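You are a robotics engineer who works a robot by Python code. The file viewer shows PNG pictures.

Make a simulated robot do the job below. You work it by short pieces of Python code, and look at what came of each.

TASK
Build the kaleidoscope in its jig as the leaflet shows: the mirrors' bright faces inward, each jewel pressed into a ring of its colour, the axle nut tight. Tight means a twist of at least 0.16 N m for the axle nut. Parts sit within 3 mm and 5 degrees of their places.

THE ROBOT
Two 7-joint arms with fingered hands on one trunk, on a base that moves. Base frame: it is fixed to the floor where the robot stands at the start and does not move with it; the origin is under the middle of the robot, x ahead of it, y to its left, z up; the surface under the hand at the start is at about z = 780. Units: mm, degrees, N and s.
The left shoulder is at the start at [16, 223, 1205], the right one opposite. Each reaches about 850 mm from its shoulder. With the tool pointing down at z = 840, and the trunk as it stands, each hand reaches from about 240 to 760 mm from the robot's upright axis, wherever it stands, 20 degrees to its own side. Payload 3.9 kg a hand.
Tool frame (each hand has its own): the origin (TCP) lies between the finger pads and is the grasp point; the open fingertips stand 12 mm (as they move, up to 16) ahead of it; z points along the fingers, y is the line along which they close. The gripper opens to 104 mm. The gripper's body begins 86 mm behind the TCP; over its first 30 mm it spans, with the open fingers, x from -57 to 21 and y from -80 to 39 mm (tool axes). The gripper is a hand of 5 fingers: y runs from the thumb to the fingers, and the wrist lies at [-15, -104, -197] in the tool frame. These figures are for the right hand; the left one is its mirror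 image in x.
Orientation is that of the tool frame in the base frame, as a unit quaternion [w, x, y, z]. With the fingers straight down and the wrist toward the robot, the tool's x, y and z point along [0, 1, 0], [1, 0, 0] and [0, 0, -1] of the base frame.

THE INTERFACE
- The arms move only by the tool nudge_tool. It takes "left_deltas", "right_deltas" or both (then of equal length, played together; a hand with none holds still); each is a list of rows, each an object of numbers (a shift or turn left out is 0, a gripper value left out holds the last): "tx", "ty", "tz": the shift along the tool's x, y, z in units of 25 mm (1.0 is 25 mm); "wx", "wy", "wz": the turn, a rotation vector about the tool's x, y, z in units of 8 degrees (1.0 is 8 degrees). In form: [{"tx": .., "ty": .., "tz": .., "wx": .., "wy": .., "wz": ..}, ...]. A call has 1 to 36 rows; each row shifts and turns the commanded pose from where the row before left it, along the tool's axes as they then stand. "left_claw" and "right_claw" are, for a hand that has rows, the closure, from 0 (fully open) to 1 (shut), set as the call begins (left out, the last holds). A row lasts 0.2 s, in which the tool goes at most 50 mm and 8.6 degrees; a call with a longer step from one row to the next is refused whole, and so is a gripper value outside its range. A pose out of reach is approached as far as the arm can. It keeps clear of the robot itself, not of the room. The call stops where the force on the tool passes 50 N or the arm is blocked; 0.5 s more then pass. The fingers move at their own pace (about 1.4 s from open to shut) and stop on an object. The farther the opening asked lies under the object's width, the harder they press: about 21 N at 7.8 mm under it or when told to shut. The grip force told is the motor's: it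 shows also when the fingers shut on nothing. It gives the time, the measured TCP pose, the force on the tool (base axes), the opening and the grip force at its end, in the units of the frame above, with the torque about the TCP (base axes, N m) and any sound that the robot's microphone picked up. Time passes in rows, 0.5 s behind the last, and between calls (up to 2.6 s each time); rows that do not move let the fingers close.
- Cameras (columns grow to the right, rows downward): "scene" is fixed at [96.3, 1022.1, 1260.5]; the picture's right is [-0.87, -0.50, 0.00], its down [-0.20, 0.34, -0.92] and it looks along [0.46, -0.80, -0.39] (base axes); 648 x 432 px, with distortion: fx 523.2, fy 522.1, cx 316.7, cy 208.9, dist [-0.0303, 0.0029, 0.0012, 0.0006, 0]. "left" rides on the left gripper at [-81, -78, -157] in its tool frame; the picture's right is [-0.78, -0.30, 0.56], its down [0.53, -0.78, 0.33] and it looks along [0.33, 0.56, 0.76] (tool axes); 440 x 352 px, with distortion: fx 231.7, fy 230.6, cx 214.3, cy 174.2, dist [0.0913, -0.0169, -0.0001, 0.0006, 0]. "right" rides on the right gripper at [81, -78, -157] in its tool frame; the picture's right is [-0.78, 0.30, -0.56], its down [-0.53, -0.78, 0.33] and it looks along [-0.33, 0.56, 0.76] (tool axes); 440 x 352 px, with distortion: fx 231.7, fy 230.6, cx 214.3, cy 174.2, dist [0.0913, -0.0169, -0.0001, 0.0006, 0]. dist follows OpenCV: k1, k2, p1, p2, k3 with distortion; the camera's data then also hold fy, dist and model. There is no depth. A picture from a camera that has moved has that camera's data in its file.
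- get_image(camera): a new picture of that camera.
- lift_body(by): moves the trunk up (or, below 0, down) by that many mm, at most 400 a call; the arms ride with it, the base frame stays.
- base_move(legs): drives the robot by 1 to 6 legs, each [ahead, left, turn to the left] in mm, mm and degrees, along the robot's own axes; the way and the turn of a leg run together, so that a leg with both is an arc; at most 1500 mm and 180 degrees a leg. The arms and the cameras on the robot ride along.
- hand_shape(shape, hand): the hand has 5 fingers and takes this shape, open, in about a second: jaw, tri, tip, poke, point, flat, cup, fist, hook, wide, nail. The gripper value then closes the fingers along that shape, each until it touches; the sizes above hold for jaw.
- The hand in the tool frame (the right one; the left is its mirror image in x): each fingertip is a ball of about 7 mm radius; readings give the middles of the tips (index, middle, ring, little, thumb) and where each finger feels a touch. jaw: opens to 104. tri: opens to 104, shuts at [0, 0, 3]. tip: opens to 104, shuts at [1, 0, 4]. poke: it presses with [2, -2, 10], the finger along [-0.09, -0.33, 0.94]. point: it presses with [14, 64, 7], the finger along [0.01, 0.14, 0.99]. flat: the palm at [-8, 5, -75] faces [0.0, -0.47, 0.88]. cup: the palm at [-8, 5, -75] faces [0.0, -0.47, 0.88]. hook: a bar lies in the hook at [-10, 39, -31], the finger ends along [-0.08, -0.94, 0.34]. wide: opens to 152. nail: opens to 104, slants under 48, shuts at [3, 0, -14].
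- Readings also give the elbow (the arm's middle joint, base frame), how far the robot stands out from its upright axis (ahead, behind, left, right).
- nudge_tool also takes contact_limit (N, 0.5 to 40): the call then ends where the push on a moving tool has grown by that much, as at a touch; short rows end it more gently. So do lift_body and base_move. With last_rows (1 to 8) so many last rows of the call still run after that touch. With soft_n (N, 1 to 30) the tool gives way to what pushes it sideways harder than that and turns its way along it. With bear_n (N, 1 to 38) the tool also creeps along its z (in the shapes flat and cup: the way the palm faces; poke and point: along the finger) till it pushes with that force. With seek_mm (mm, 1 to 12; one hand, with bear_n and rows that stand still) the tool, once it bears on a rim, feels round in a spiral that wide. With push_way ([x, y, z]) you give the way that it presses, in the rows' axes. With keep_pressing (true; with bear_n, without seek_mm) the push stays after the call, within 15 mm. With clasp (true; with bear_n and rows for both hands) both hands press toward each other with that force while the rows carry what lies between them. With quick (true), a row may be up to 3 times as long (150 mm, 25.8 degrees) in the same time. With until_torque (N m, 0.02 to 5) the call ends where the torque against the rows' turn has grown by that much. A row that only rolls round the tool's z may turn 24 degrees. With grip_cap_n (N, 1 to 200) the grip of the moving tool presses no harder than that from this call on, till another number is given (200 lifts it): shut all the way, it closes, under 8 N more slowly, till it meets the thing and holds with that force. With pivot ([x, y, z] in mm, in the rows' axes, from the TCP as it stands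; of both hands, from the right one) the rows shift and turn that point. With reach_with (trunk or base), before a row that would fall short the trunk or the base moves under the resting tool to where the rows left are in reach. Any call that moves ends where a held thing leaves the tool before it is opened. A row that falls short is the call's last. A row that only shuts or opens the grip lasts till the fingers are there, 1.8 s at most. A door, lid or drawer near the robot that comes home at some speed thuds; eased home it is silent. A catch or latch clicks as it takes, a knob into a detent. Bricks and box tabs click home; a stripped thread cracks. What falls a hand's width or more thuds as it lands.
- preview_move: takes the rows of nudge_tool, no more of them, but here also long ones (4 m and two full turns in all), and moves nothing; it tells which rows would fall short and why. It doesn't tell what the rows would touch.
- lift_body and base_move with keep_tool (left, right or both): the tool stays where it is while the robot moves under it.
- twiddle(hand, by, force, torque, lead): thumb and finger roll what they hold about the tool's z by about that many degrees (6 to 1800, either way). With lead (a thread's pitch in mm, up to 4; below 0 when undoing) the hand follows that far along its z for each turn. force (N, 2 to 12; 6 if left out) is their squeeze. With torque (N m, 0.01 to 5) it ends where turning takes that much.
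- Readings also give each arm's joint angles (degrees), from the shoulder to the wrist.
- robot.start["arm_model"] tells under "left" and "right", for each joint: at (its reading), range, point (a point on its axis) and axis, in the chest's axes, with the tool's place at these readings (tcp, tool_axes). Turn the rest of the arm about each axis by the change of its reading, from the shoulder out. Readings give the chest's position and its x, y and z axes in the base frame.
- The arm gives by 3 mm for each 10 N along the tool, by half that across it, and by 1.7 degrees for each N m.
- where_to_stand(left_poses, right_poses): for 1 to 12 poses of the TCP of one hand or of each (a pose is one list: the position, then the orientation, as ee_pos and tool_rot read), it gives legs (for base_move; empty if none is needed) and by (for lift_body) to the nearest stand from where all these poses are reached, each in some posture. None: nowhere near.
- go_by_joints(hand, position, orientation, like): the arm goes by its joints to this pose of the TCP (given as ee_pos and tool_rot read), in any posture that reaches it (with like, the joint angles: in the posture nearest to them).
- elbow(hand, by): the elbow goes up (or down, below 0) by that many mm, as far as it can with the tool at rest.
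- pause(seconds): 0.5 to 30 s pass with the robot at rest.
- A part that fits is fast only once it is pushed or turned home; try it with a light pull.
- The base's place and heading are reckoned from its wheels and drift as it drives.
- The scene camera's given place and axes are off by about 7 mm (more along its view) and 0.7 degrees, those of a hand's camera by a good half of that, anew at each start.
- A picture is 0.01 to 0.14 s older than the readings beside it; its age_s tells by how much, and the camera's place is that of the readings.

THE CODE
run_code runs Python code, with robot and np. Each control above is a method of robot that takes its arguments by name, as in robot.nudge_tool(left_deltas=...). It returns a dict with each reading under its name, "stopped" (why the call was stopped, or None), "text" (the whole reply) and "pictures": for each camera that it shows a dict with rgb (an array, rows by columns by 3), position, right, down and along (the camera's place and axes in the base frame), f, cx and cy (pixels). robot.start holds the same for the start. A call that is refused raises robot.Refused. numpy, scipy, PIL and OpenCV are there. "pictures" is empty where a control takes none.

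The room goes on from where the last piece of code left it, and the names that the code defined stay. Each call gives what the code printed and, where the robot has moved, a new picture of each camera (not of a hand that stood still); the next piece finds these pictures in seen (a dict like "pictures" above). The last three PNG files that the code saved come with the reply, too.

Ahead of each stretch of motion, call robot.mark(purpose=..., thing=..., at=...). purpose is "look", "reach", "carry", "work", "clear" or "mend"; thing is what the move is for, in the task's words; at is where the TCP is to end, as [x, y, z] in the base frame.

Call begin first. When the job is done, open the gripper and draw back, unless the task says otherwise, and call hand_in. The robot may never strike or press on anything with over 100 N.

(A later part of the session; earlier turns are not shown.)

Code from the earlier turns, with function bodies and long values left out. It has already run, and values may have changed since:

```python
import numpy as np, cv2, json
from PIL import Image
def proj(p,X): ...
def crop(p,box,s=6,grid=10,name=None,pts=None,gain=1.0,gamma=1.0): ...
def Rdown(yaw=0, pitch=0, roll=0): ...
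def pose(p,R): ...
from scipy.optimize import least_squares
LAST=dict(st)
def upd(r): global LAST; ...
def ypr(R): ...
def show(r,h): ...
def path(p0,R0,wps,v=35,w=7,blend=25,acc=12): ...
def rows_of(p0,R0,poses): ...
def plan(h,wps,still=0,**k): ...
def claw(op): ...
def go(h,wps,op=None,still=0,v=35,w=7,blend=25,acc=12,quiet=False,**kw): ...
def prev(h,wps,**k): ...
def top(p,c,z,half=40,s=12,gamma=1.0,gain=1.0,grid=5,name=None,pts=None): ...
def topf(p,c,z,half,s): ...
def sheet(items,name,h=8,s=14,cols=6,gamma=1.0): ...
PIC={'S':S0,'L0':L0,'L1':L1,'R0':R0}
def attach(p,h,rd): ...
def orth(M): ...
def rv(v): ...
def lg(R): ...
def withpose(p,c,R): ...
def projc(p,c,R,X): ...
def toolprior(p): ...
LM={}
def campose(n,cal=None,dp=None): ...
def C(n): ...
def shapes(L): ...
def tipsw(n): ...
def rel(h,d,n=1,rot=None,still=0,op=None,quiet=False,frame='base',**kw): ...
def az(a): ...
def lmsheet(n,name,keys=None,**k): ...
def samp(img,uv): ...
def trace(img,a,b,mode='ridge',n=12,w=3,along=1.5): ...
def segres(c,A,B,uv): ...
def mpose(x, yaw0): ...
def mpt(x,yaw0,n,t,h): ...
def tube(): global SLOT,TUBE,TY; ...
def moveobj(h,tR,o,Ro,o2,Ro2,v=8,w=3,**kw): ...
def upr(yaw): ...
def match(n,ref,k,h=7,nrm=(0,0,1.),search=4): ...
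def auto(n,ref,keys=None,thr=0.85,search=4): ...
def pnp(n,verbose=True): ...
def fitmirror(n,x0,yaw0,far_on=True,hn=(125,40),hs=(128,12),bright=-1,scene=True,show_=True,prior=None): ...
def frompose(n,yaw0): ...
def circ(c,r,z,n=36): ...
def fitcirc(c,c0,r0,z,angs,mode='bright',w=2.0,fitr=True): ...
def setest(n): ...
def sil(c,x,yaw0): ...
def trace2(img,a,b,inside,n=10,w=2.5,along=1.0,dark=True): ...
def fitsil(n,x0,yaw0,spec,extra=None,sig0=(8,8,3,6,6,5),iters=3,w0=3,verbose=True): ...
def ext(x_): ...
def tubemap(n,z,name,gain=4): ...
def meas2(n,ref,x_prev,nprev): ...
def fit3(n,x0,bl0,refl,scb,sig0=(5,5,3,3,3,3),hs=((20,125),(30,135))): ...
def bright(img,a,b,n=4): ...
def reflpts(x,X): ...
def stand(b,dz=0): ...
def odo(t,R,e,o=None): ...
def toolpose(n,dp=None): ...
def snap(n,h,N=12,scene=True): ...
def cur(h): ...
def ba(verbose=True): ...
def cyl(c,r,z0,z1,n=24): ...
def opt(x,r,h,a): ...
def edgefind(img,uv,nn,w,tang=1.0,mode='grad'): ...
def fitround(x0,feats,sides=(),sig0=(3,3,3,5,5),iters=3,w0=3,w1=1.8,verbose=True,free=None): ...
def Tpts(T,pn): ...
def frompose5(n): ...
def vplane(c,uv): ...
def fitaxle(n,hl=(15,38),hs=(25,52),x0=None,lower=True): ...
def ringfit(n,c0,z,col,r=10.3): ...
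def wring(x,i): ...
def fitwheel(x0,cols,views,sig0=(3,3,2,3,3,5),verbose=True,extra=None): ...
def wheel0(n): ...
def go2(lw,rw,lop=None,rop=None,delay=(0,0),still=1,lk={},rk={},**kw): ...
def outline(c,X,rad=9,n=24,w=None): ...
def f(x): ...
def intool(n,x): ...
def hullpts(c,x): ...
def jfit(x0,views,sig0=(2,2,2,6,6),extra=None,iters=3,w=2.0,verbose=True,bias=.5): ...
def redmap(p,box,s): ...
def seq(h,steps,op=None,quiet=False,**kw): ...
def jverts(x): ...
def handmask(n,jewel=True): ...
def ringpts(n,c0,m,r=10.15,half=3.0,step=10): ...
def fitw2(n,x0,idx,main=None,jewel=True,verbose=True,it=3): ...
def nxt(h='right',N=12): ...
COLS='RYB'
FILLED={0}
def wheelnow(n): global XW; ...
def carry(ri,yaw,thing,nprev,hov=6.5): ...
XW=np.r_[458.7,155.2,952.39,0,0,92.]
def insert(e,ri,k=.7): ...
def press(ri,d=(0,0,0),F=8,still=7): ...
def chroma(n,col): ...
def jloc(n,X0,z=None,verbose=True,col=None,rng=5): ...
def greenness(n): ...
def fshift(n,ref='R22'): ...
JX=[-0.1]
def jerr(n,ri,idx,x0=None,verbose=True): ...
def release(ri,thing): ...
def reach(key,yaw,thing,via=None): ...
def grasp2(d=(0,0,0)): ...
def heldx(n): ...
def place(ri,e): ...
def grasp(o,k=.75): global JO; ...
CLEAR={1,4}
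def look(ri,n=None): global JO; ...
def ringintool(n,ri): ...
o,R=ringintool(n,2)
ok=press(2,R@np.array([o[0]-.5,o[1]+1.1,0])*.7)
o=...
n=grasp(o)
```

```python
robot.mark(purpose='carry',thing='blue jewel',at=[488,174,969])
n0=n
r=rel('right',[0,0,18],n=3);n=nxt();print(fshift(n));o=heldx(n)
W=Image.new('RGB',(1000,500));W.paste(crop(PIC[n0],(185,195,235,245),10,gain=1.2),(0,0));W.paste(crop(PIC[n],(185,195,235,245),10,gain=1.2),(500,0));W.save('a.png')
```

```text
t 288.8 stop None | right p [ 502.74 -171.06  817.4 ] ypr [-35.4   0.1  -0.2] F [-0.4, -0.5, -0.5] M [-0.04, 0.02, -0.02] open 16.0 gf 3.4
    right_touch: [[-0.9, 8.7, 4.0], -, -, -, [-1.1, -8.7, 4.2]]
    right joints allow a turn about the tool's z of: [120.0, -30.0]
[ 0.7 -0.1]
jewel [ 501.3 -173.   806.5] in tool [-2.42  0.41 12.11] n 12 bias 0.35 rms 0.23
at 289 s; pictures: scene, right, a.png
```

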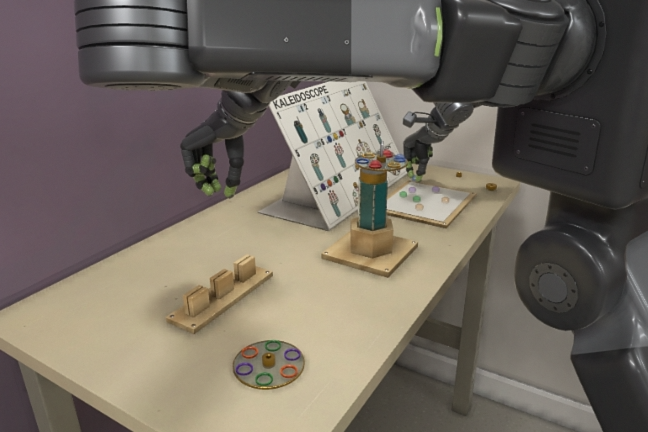

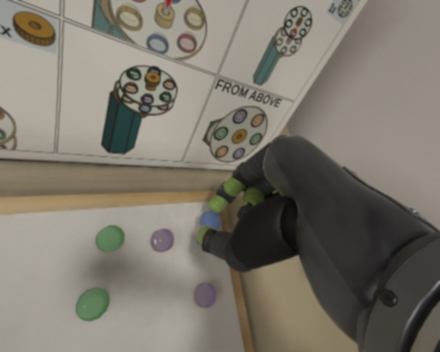

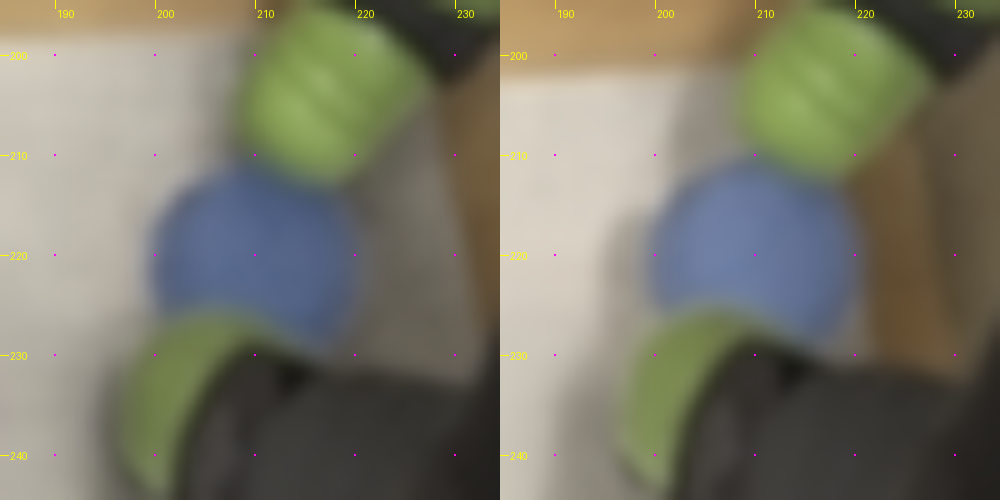

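```python
JX[0]=-2.2;JO=np.array([-2.2,.2,12.])
def wheelnow(n):
    global XW
    idx=[i for i in range(6) if i not in FILLED or (i in CLEAR)]
    x,ob=fitwheel(XW,COLS,{'S'+n:idx},sig0=(.15,.15,.1,.3,.3,4),verbose=False);XW=np.r_[XW[:5],x[5]];print('wheel az %.1f'%x[5])
def carry(ri,yaw,thing,nprev,hov=7.,lift=30):
    wheelnow(nprev)
    Rg=Rdown(yaw,0,0);ring=wring(XW,ri)+[0,0,1.6];tgt=ring+[0,0,hov]-Rg@JO;p,R=cur('right')
    Ri=lambda f:rv(lg(Rg@R.T)*f)@R
    wps=([(p+[0,0,lift],R)] if lift else [])+[(np.r_[p[:2]+[.2*(tgt[0]-p[0]),.12*(tgt[1]-p[1])],897.],Ri(.2))]
    if tgt[1]>145: wps+=[(np.array([tgt[0],105,1028.]),Ri(.9)),(np.r_[tgt[:2],1024.],Rg),(tgt,Rg)]
    else: wps+=[(np.array([tgt[0],tgt[1]-60,tgt[2]+28]),Ri(.9)),(tgt+[0,0,26],Rg),(tgt,Rg)]
    tx=robot.preview_move(right_deltas=plan('right',wps,v=32,blend=25,acc=8))['text']
    if not tx.startswith('every row'): print(tx);return None,None,None
    robot.mark(purpose='carry',thing=thing,at=[round(float(v),1) for v in tgt-[0,0,hov+2]])
    r=go('right',wps,v=32,blend=25,acc=8,still=1)
    return look(ri)
n,x,e=carry(5,-54,'blue jewel',n,lift=0)
```

```text
wheel az 95.6
t 293.4 stop None | right p [488.32 177.43 979.6 ] ypr [-53.8   0.2   0.1] F [1.1, -0.4, -0.4] M [0.01, 0.01, 0.01] open 16.1 gf 2.9
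    right_touch: [[0.0, 7.8, 4.0], -, -, -, [-1.1, -9.0, 4.6]]
    right joints allow a turn about the tool's z of: [60.0, -270.0]
R67 {'j1': 0.82, 'j4': 0.21, 't3': 0.48}
fingers [ 0.9 -1.1] -0.15 JO [-2.2   0.09 12.  ]
wheel [459.12 155.2  952.39   0.     0.    95.39] {1: (21, 9.93, 0.29), 4: (15, 10.14, 0.2), 5: (27, 10.22, 0.16)}
tcp [488.1 177.9 979.1] err [ 1.3  -1.15 -9.45]
at 293 s; pictures: scene, right, a.png
```

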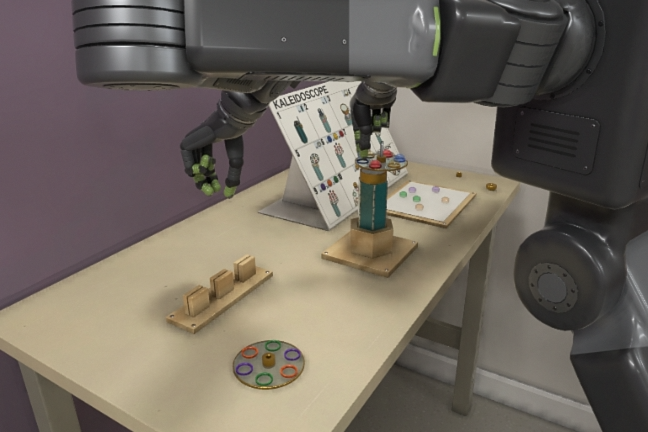

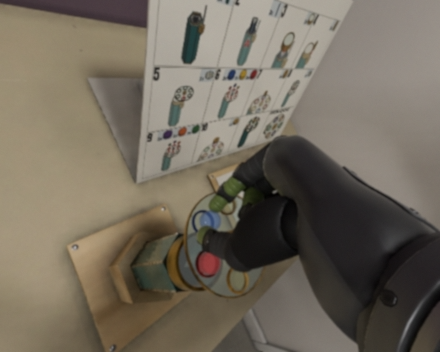

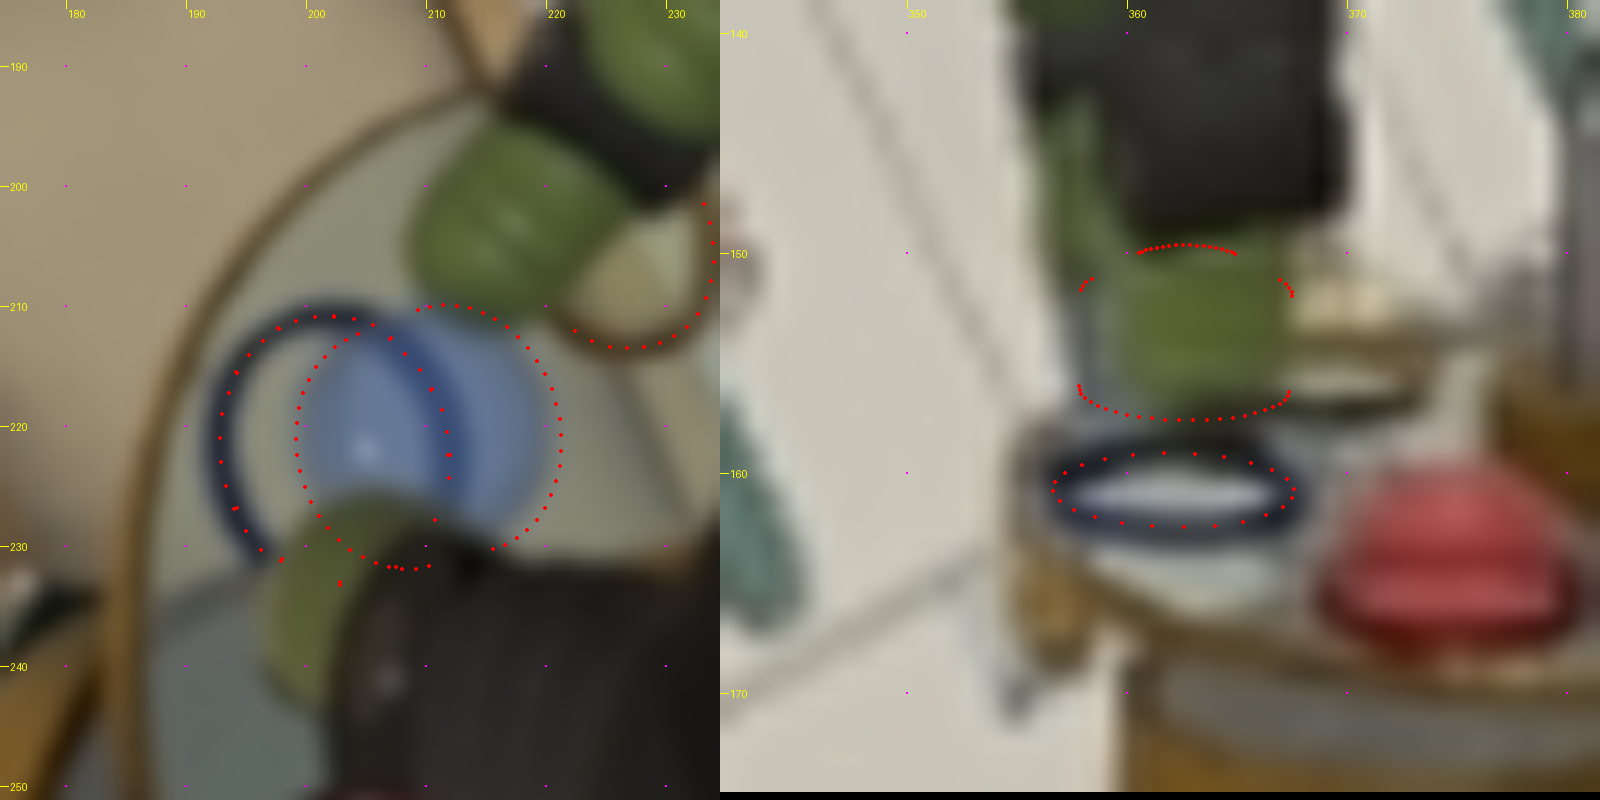

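```python
n,e=place(5,e)
```

```text
t 294.1 stop None | right p [490.23 177.05 973.5 ] ypr [-53.8   0.3  -0. ] F [-0.5, -0.1, -0.3] M [0.0, 0.01, -0.01] open 16.1 gf 3.2
    right_touch: [[0.1, 7.6, 4.0], -, -, -, [-1.0, -8.8, 3.9]]
    right joints allow a turn about the tool's z of: [60.0, -270.0]
R68 {'j1': 0.83, 'j4': 0.3, 't3': 0.57}
fingers [ 0.9 -1.2] -0.15 JO [-2.2   0.06 12.  ]
wheel [458.91 154.97 952.39   0.     0.    95.27] {1: (20, 10.02, 0.24), 4: (13, 10.17, 0.25), 5: (22, 10.3, 0.17)}
tcp [489.3 176.6 973.4] err [-0.04 -0.14 -3.69]
t 295.3 stop None | right p [489.24 175.34 968.8 ] ypr [-53.8   0.2   0.1] F [0.4, 0.3, 1.2] M [-0.02, 0.0, -0.03] open 15.9 gf 3.0
    right_touch: [[-0.1, 7.8, 4.4], -, -, -, [-0.9, -8.2, 3.3]]
    right joints allow a turn about the tool's z of: [60.0, -270.0]
tcp [489.  174.7 969.1]
at 295 s; pictures: scene, right, b.png, a.png
```

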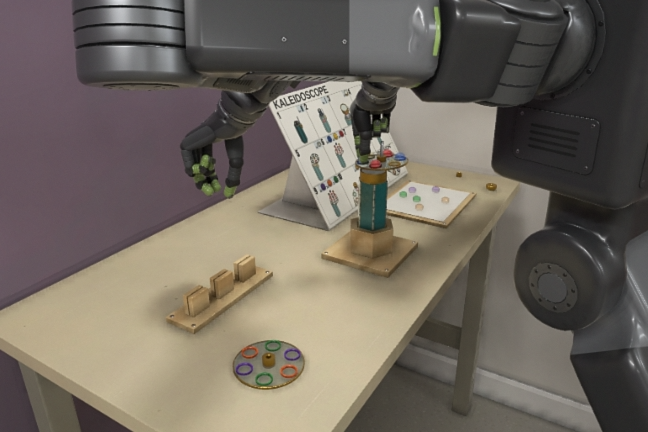

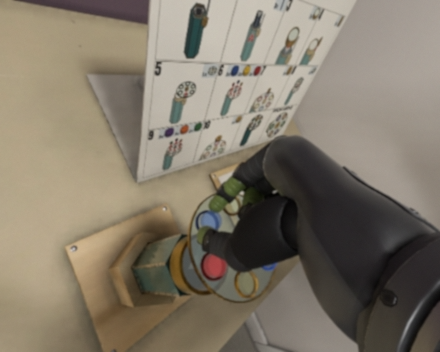

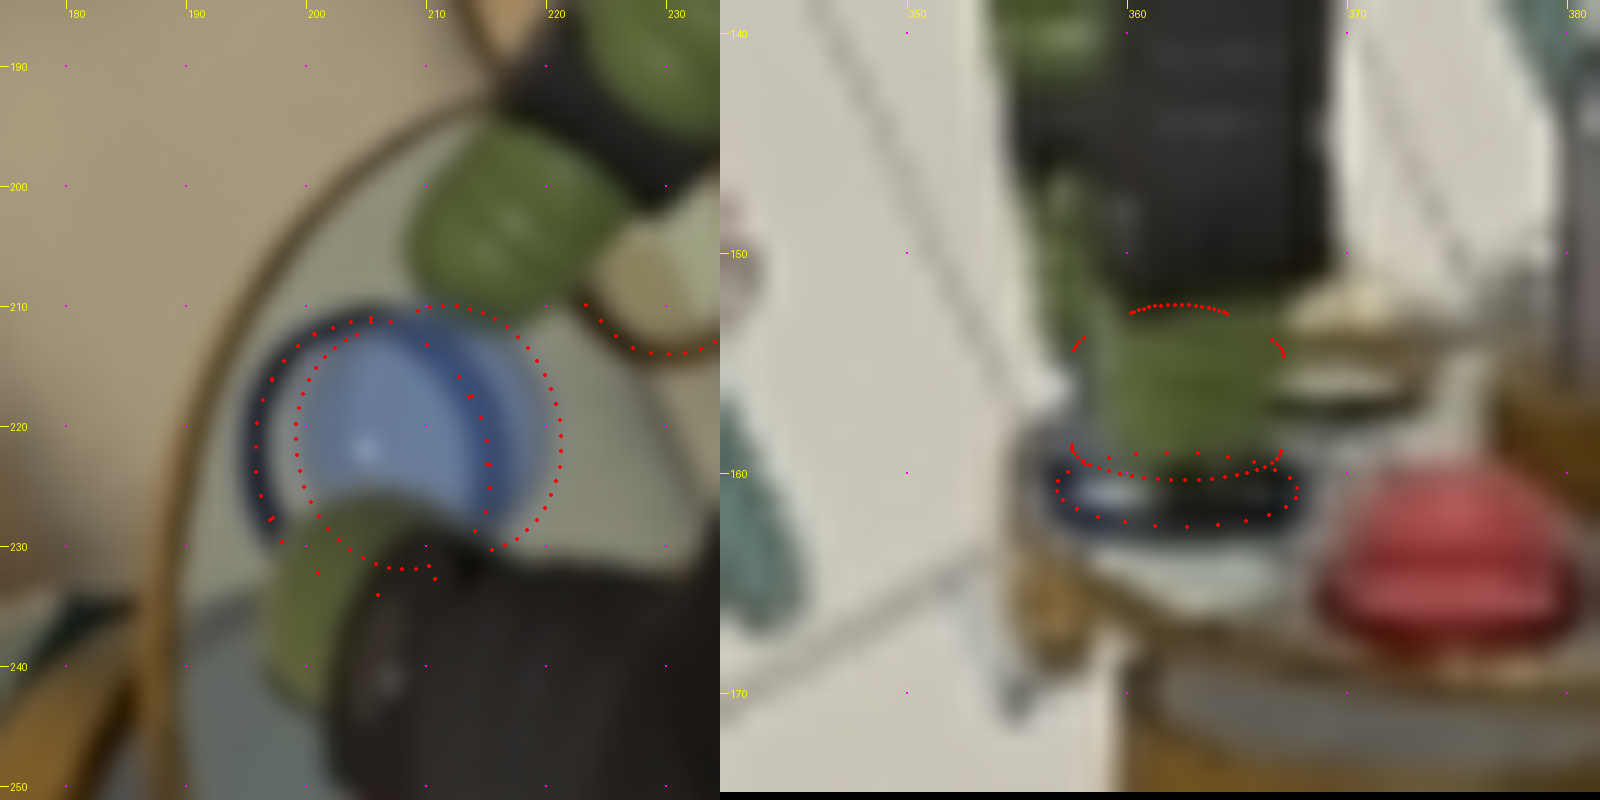

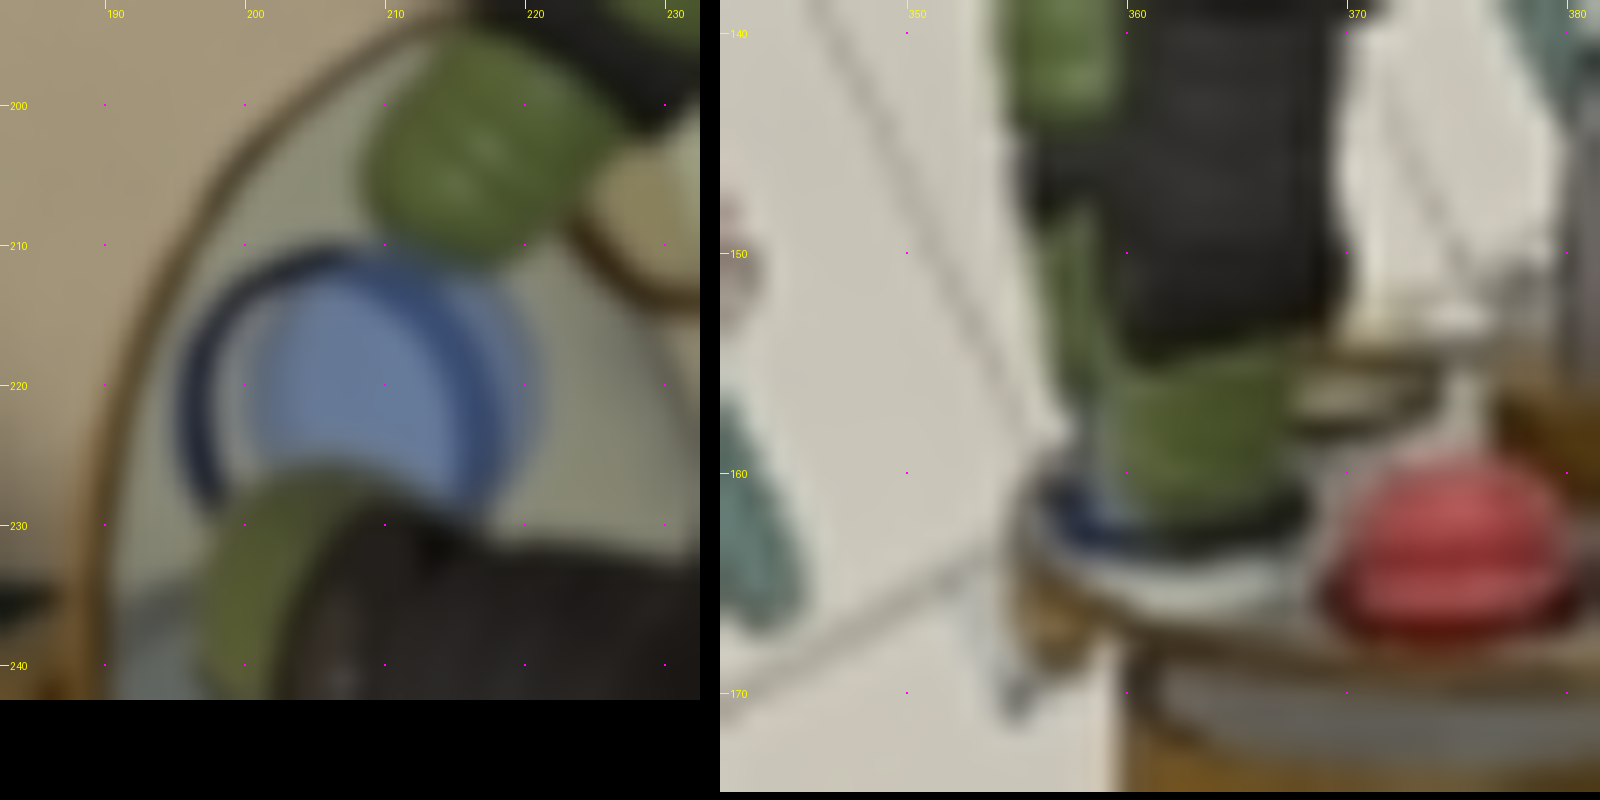

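```python
def viewins(ri):
    n=nxt();t,R=toolpose(n);print('tcp',np.round(t,1))
    cs=C('S'+n);u,v=np.round(proj(cs,wring(XW,ri))).astype(int)
    W=Image.new('RGB',(1600,800));W.paste(crop(PIC[n],(183,193,233,243),14),(0,0));W.paste(crop(cs,(u-20,v-22,u+20,v+14),22),(720,0));W.save('a.png');return n
p,R=cur('right')
r=seq('right',[(R@np.array([1.5,0,0]),2),([0,0,-1.2],1),([0,0,0],1)])
n=viewins(5)
```

```text
t 296.2 stop None | right p [488.93 176.23 968.6 ] ypr [-53.8   0.2   0.1] F [-0.8, 0.2, 1.2] M [-0.02, 0.04, -0.01] open 15.9 gf 2.9
    right_touch: [[-0.8, 8.8, 4.0], -, -, -, [-1.0, -8.5, 3.6]]
    right joints allow a turn about the tool's z of: [60.0, -100.0]
tcp [489.1 176.3 967.3]
at 296 s; pictures: scene, a.png
```

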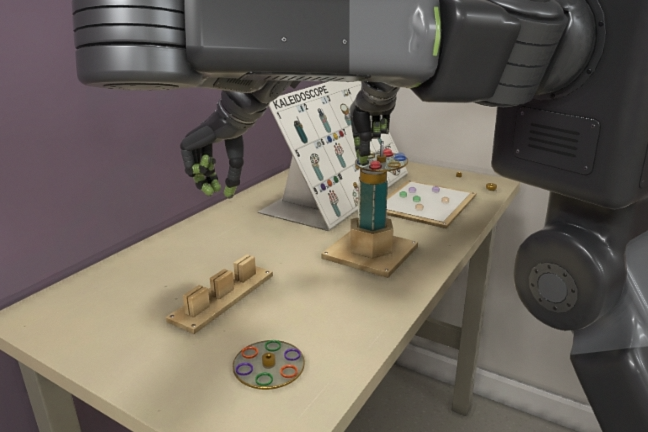

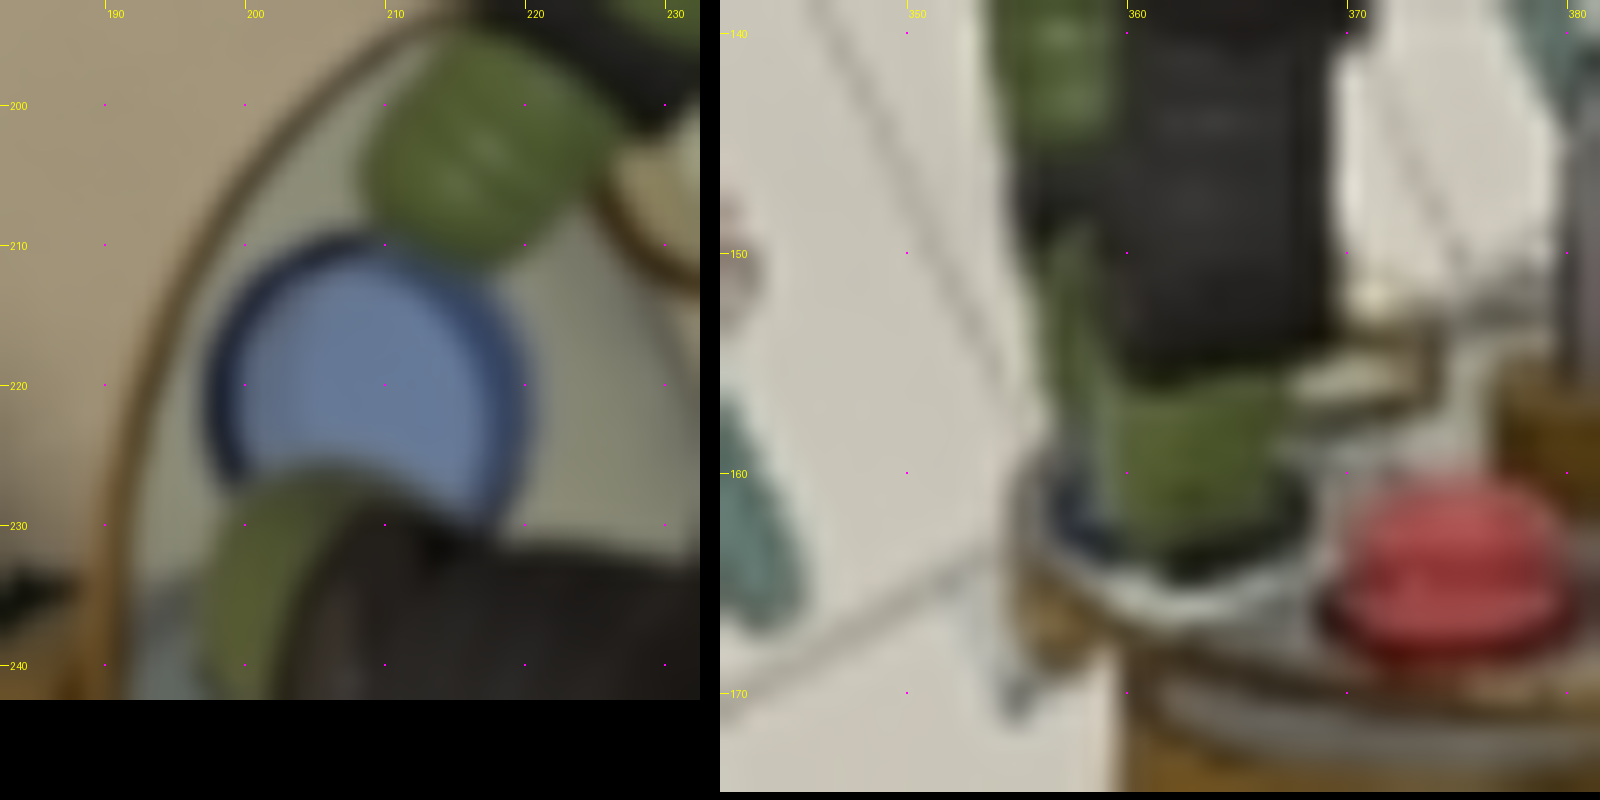

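```python
n=release(5,'blue jewel');o,R=ringintool(n,5)
```

```text
t 298.3 stop None | right p [488.06 173.53 979.5 ] ypr [-53.6   0.2   0.1] F [-0.8, 0.0, 0.6] M [0.03, 0.0, -0.01] open 20.2 gf 0.1
    right joints allow a turn about the tool's z of: [60.0, -270.0]
tcp [487.9 174.1 980.1]
wheel [458.21 153.72 952.39   0.     0.    94.  ] {1: (21, 10.06, 0.31), 4: (19, 10.19, 0.25), 5: (28, 10.19, 0.29)}
ring in tool [-1.   0.4 22.4]
at 298 s; pictures: scene, right, a.png
```

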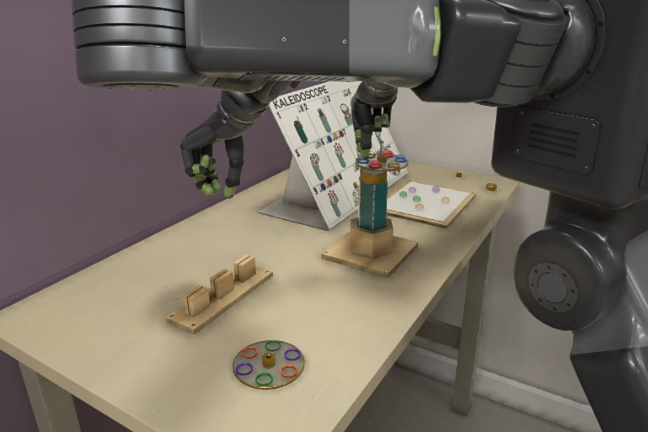

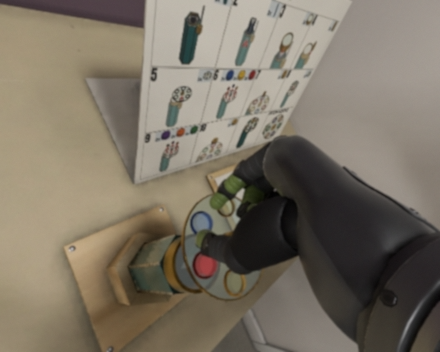

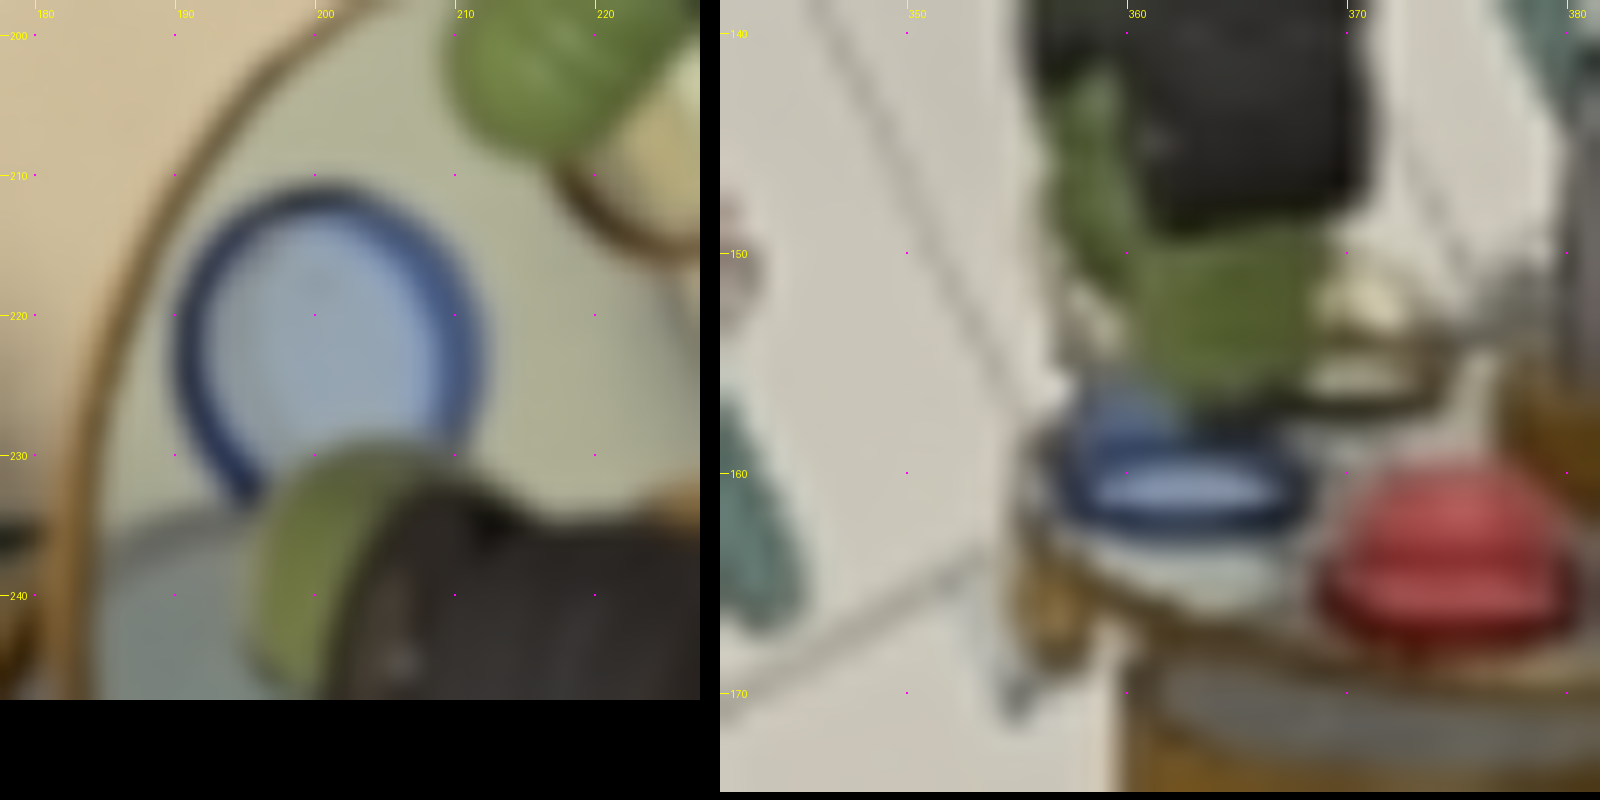

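```python
ok=press(5,R@np.array([o[0]-.5,o[1]+1.1,0])*.7)
print(LM['spS'],LM['nut'],LM.get('spL'))
for yaw in(-30,-15,0,20):
    p,R=cur('right');tg=np.r_[LM['spS'][:2],792.];print(yaw,robot.preview_move(right_deltas=rows_of(p,R,[(p+[0,0,50],R),(tg+[0,0,80],Rdown(yaw)),(tg,Rdown(yaw))]))['text'][:600])
for yaw in(0,30,60,-30):
    p,R=cur('left');tg=np.array([442,557,795.]);print('L',yaw,robot.preview_move(left_deltas=rows_of(p,R,[(tg+[0,0,80],Rdown(yaw,-3)),(tg,Rdown(yaw,-3))]))['text'][:400])
```

```text
t 300.4 stop None | right p [489.37 172.24 974.7 ] ypr [-53.8   0.3   0.3] F [-0.1, 0.3, 8.7] M [0.04, 0.0, 0.0] open 0.0 gf 8.0
    right joints allow a turn about the tool's z of: [60.0, -270.0]
    heard: snap
SNAP
[ 432.72 -325.01  785.18] [ 333.56 -268.41  787.2 ] [860.45 526.17 803.  ]
-30 every row is in reach
right fingertips at the last pose, as now bent (base frame): [[432.0, -330.0, 788.0], [420.0, -337.0, 843.0], [410.0, -349.0, 852.0], [403.0, -358.0, 858.0], [422.0, -328.0, 789.0]]
-15 every row is in reach
right fingertips at the last pose, as now bent (base frame): [[432.0, -329.0, 788.0], [422.0, -338.0, 843.0], [416.0, -353.0, 852.0], [411.0, -363.0, 858.0], [421.0, -329.0, 789.0]]
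0 every row is in reach
right fingertips at the last pose, as now bent (base frame): [[431.0, -328.0, 788.0], [424.0, -340.0, 843.0], [422.0, -356.0, 852.0], [420.0, -367.0, 858.0], [421.0, -331.0, 789.0]]
20 every row is in reach
right fingertips at the last pose, as now bent (base frame): [[430.0, -327.0, 788.0], [427.0, -341.0, 843.0], [431.0, -356.0, 852.0], [433.0, -367.0, 858.0], [422.0, -334.0, 789.0]]
L 0 left hand would fall short: row 1, 2 (row 1: joint 4 at its end (1 is at the shoulder); short by 108.0 mm and 1.0 degrees; another posture of the arm reaches the last pose; with reach_with the robot looks for a place from which the rows are in reach)
left fingertips at the last pose, as now bent (base frame): [[462.0, 540.0, 792.0], [463.0, 558.0, 792.0], [436.0, 574.0, 850.0], [435.0, 585.0, 856.
L 30 left hand would fall short: row 1, 2 (row 1: joint 4 at its end (1 is at the shoulder); short by 109.0 mm and 14.0 degrees; another posture of the arm reaches the last pose; with reach_with the robot looks for a place from which the rows are in reach)
left fingertips at the last pose, as now bent (base frame): [[464.0, 549.0, 792.0], [456.0, 565.0, 792.0], [425.0, 566.0, 850.0], [418.0, 575.0, 856
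L 60 left hand would fall short: row 1 (row 1: joint 4 at its end (1 is at the shoulder); short by 81.0 mm and 20.0 degrees; another posture of the arm reaches the last pose; with reach_with the robot looks for a place from which the rows are in reach)
left fingertips at the last pose, as now bent (base frame): [[462.0, 558.0, 792.0], [447.0, 568.0, 792.0], [419.0, 553.0, 849.0], [409.0, 557.0, 856.0],
L -30 every row is in reach
left fingertips at the last pose, as now bent (base frame): [[455.0, 533.0, 792.0], [465.0, 548.0, 792.0], [450.0, 575.0, 850.0], [454.0, 585.0, 857.0], [431.0, 557.0, 791.0]]
at 300 s; pictures: scene, right, a.png
```

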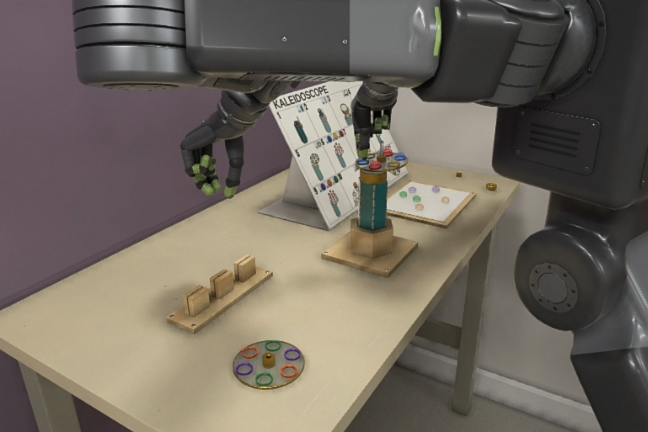

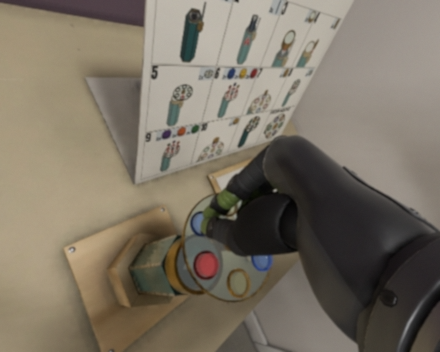

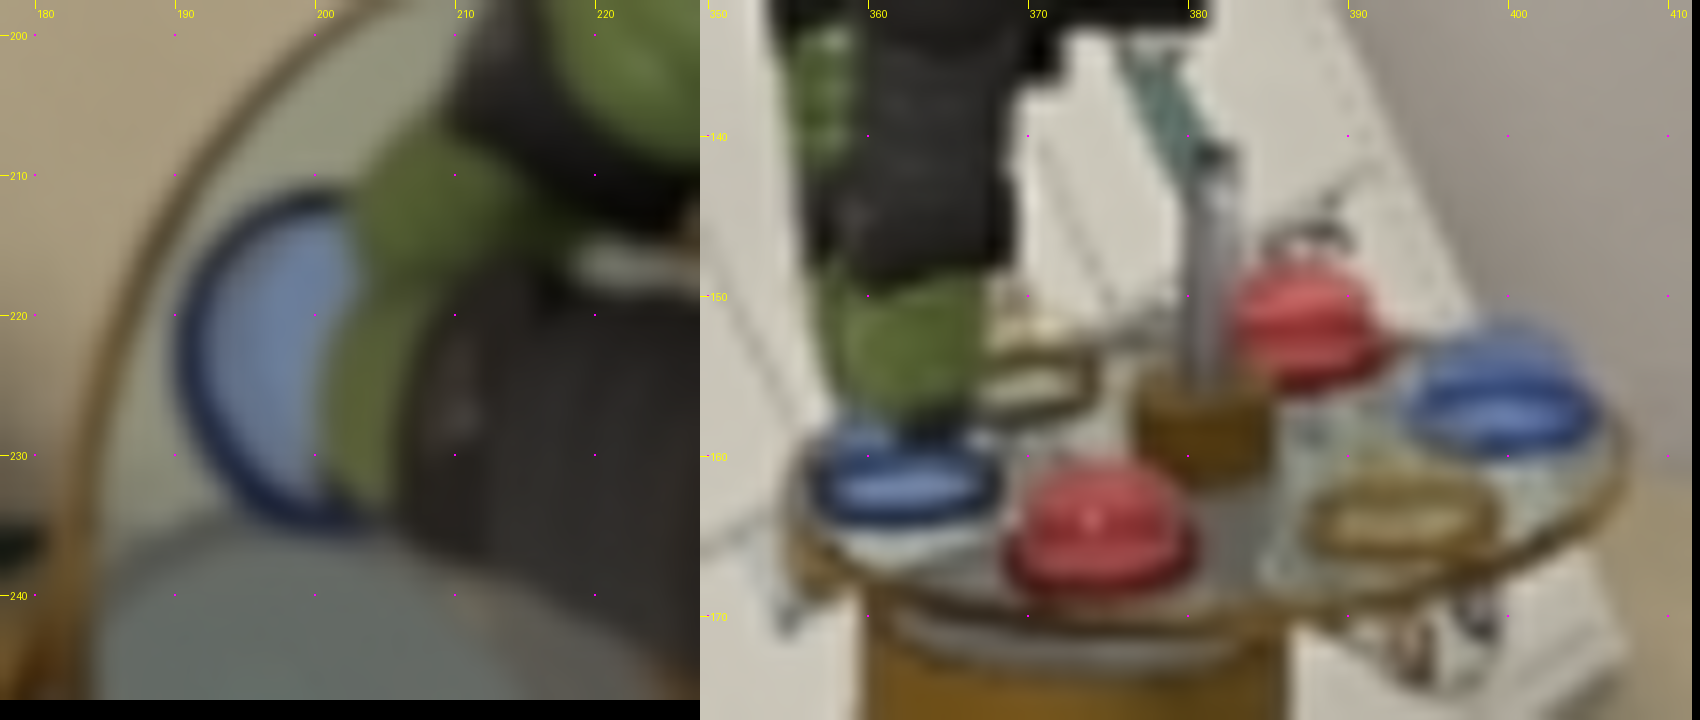

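```python
Rg=Rdown(-20);tgt=np.r_[LM['spS'][:2],814.];p,R=cur('right')
wps=[(np.r_[p[:2],1022.],R),(np.array([482,100,1024.]),Rdown(-50)),(tgt+[0,15,60],Rg),(tgt,Rg)]
print(robot.preview_move(right_deltas=plan('right',wps,v=40,blend=35,acc=10))['text'][:200])
robot.mark(purpose='reach',thing='short spacer',at=[433,-325,792])
r=go('right',wps,op=25,v=40,blend=35,acc=10,still=1)
n=nxt(N=20);print(n,toolpose(n)[0],LAST['right_elbow'])
crop(PIC[n],(175,195,235,255),14,grid=5,name='a.png',gamma=.8)
W=Image.new('RGB',(1700,720));W.paste(crop(PIC['S'+n],(440,150,480,190),18),(0,0));W.paste(crop(PIC['S'+n],(350,132,412,177),16),(720,0));W.save('b.png')
```

```text
every row is in reach
right fingertips at the last pose, as now bent (base frame): [[432.0, -329.0, 810.0], [421.0, -338.0, 865.0], [414.0, -352.0, 873.0], [408.0, -362.0, 879.0], [422.0, -329.0, 811.
t 305.4 stop None | right p [ 433.24 -326.65  813.8 ] ypr [-20.   -0.4  -0.3] F [0.6, 0.5, 0.2] M [-0.04, 0.01, -0.03] open 22.3 gf 0.0
    right joints allow a turn about the tool's z of: [0.0, 0.0]
R73 [ 433.32 -325.7   813.34] [86.0, -249.6, 1187.1]
at 305 s; pictures: scene, right, a.png, b.png
```

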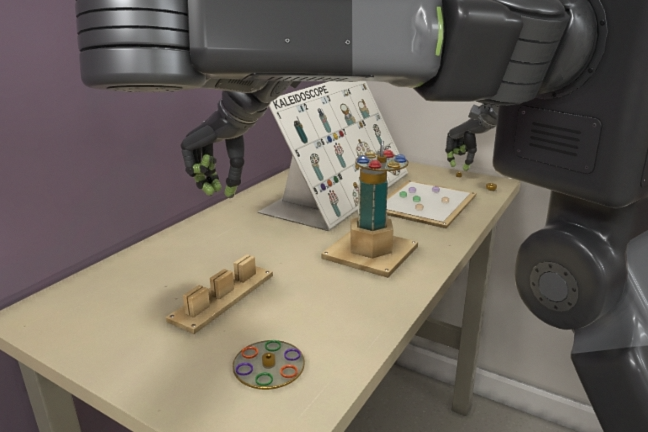

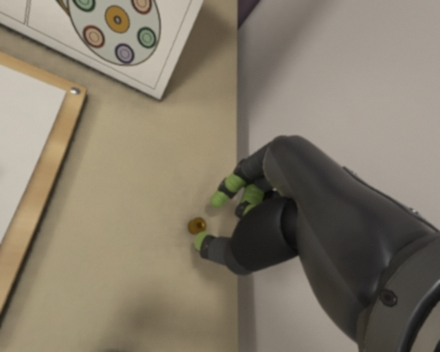

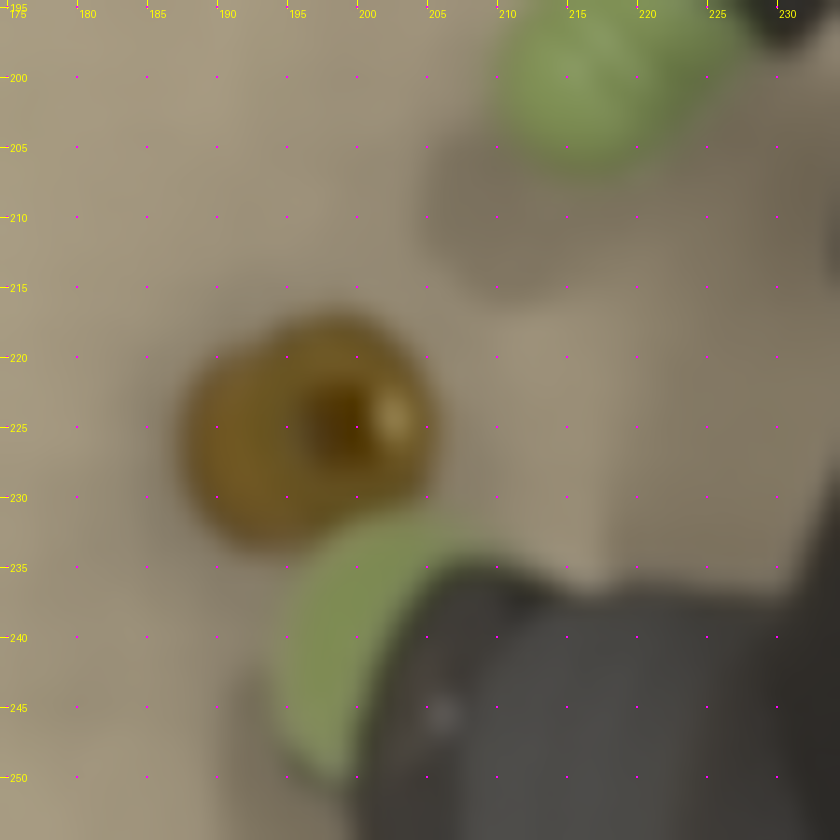

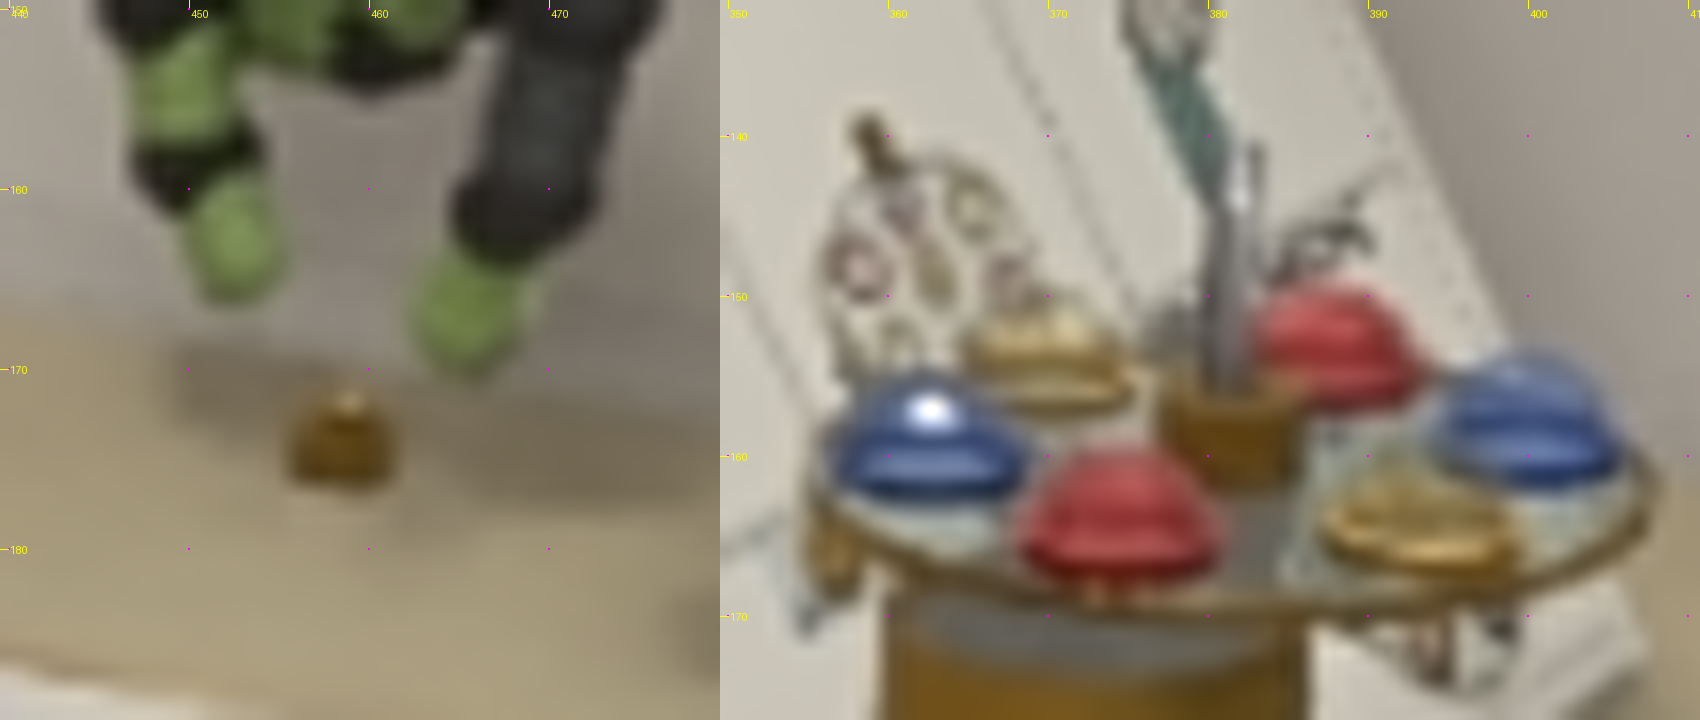

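```python
def cylfit(n,X0,r0,H0,z=None,dirs=None,mode='up',free=True,tilt=(0,0),sr=1.,sH=3.,mask=True,img=None):
    c=C(n);m=cv2.dilate(handmask(n,False),np.ones((5,5),np.uint8));an=np.arange(0,360,7.5);img=c['f32'] if img is None else img
    D=np.array([[np.cos(a),np.sin(a)] for a in np.radians(np.arange(0,360,12) if dirs is None else dirs)]);x=np.array([X0[0],X0[1],r0,H0])
    V=lambda x:np.r_[opt(np.r_[x[:2],z,tilt],x[2],0,an),opt(np.r_[x[:2],z,tilt],x[2],x[3],an)]
    for it in range(4):
        uv=proj(c,V(x));q=uv[np.argmax(uv@D.T,0)];ij=np.round(q).astype(int);ok=(m[ij[:,1],ij[:,0]]==0)|(not mask)
        P=np.array([edgefind(img,u,d,3. if it==0 else 1.8,tang=.6,mode=mode) for u,d in zip(q[ok],D[ok])])
        s=least_squares(lambda y:np.r_[((proj(c,V(y))@D[ok].T).max(0)-(P*D[ok]).sum(1))/.2,(y[2]-r0)/sr,(y[3]-H0)/sH],x,loss='soft_l1');x=s.x
    o=intool(n,np.r_[x[:2],z,0,0])[0];print('cyl',np.round(x,2),'in tool',np.round(o,2),'n',ok.sum(),'rms %.2f'%(.2*s.fun[:-2].std()))
    return x,o,P
auto(n,'R4',[]);xs,o,P=cylfit(n,LM['spS'],7,10,z=779.5)
crop(PIC[n],(180,208,215,243),20,grid=5,name='a.png',gamma=.7,pts=np.r_[P,proj(C(n),circ(xs,3.2,779.5+xs[3],16))])
print(LAST['right_joint angles'],[j['range'] for j in robot.start['arm_model']['right']['joints']] if 'joints' in robot.start['arm_model']['right'] else robot.start['arm_model']['right'].keys())
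p,R=cur('right');print(robot.preview_move(right_deltas=rows_of(p,R,[(p+[0,0,-23],R)]))['text'][:300])
```

```text
R73 {'t5': 0.68, 'G1': 0.0, 'G2': 0.0, 'O2': 0.0, 'Y2': 0.0, 'O1': 0.0}
cyl [ 431.97 -326.17    7.26    9.91] in tool [-0.73 -1.31 33.83] n 28 rms 0.12
[87.1, 57.1, -123.4, 75.0, 75.3, -18.8, 31.2] dict_keys(['at', 'range', 'point', 'axis', 'slides', 'tcp', 'tool_axes'])
every row is in reach
right fingertips at the last pose, as now bent (base frame): [[446.0, -338.0, 787.0], [421.0, -338.0, 838.0], [413.0, -352.0, 847.0], [408.0, -363.0, 853.0], [408.0, -324.0, 788.0]]
at 305 s; pictures: scene, a.png
```

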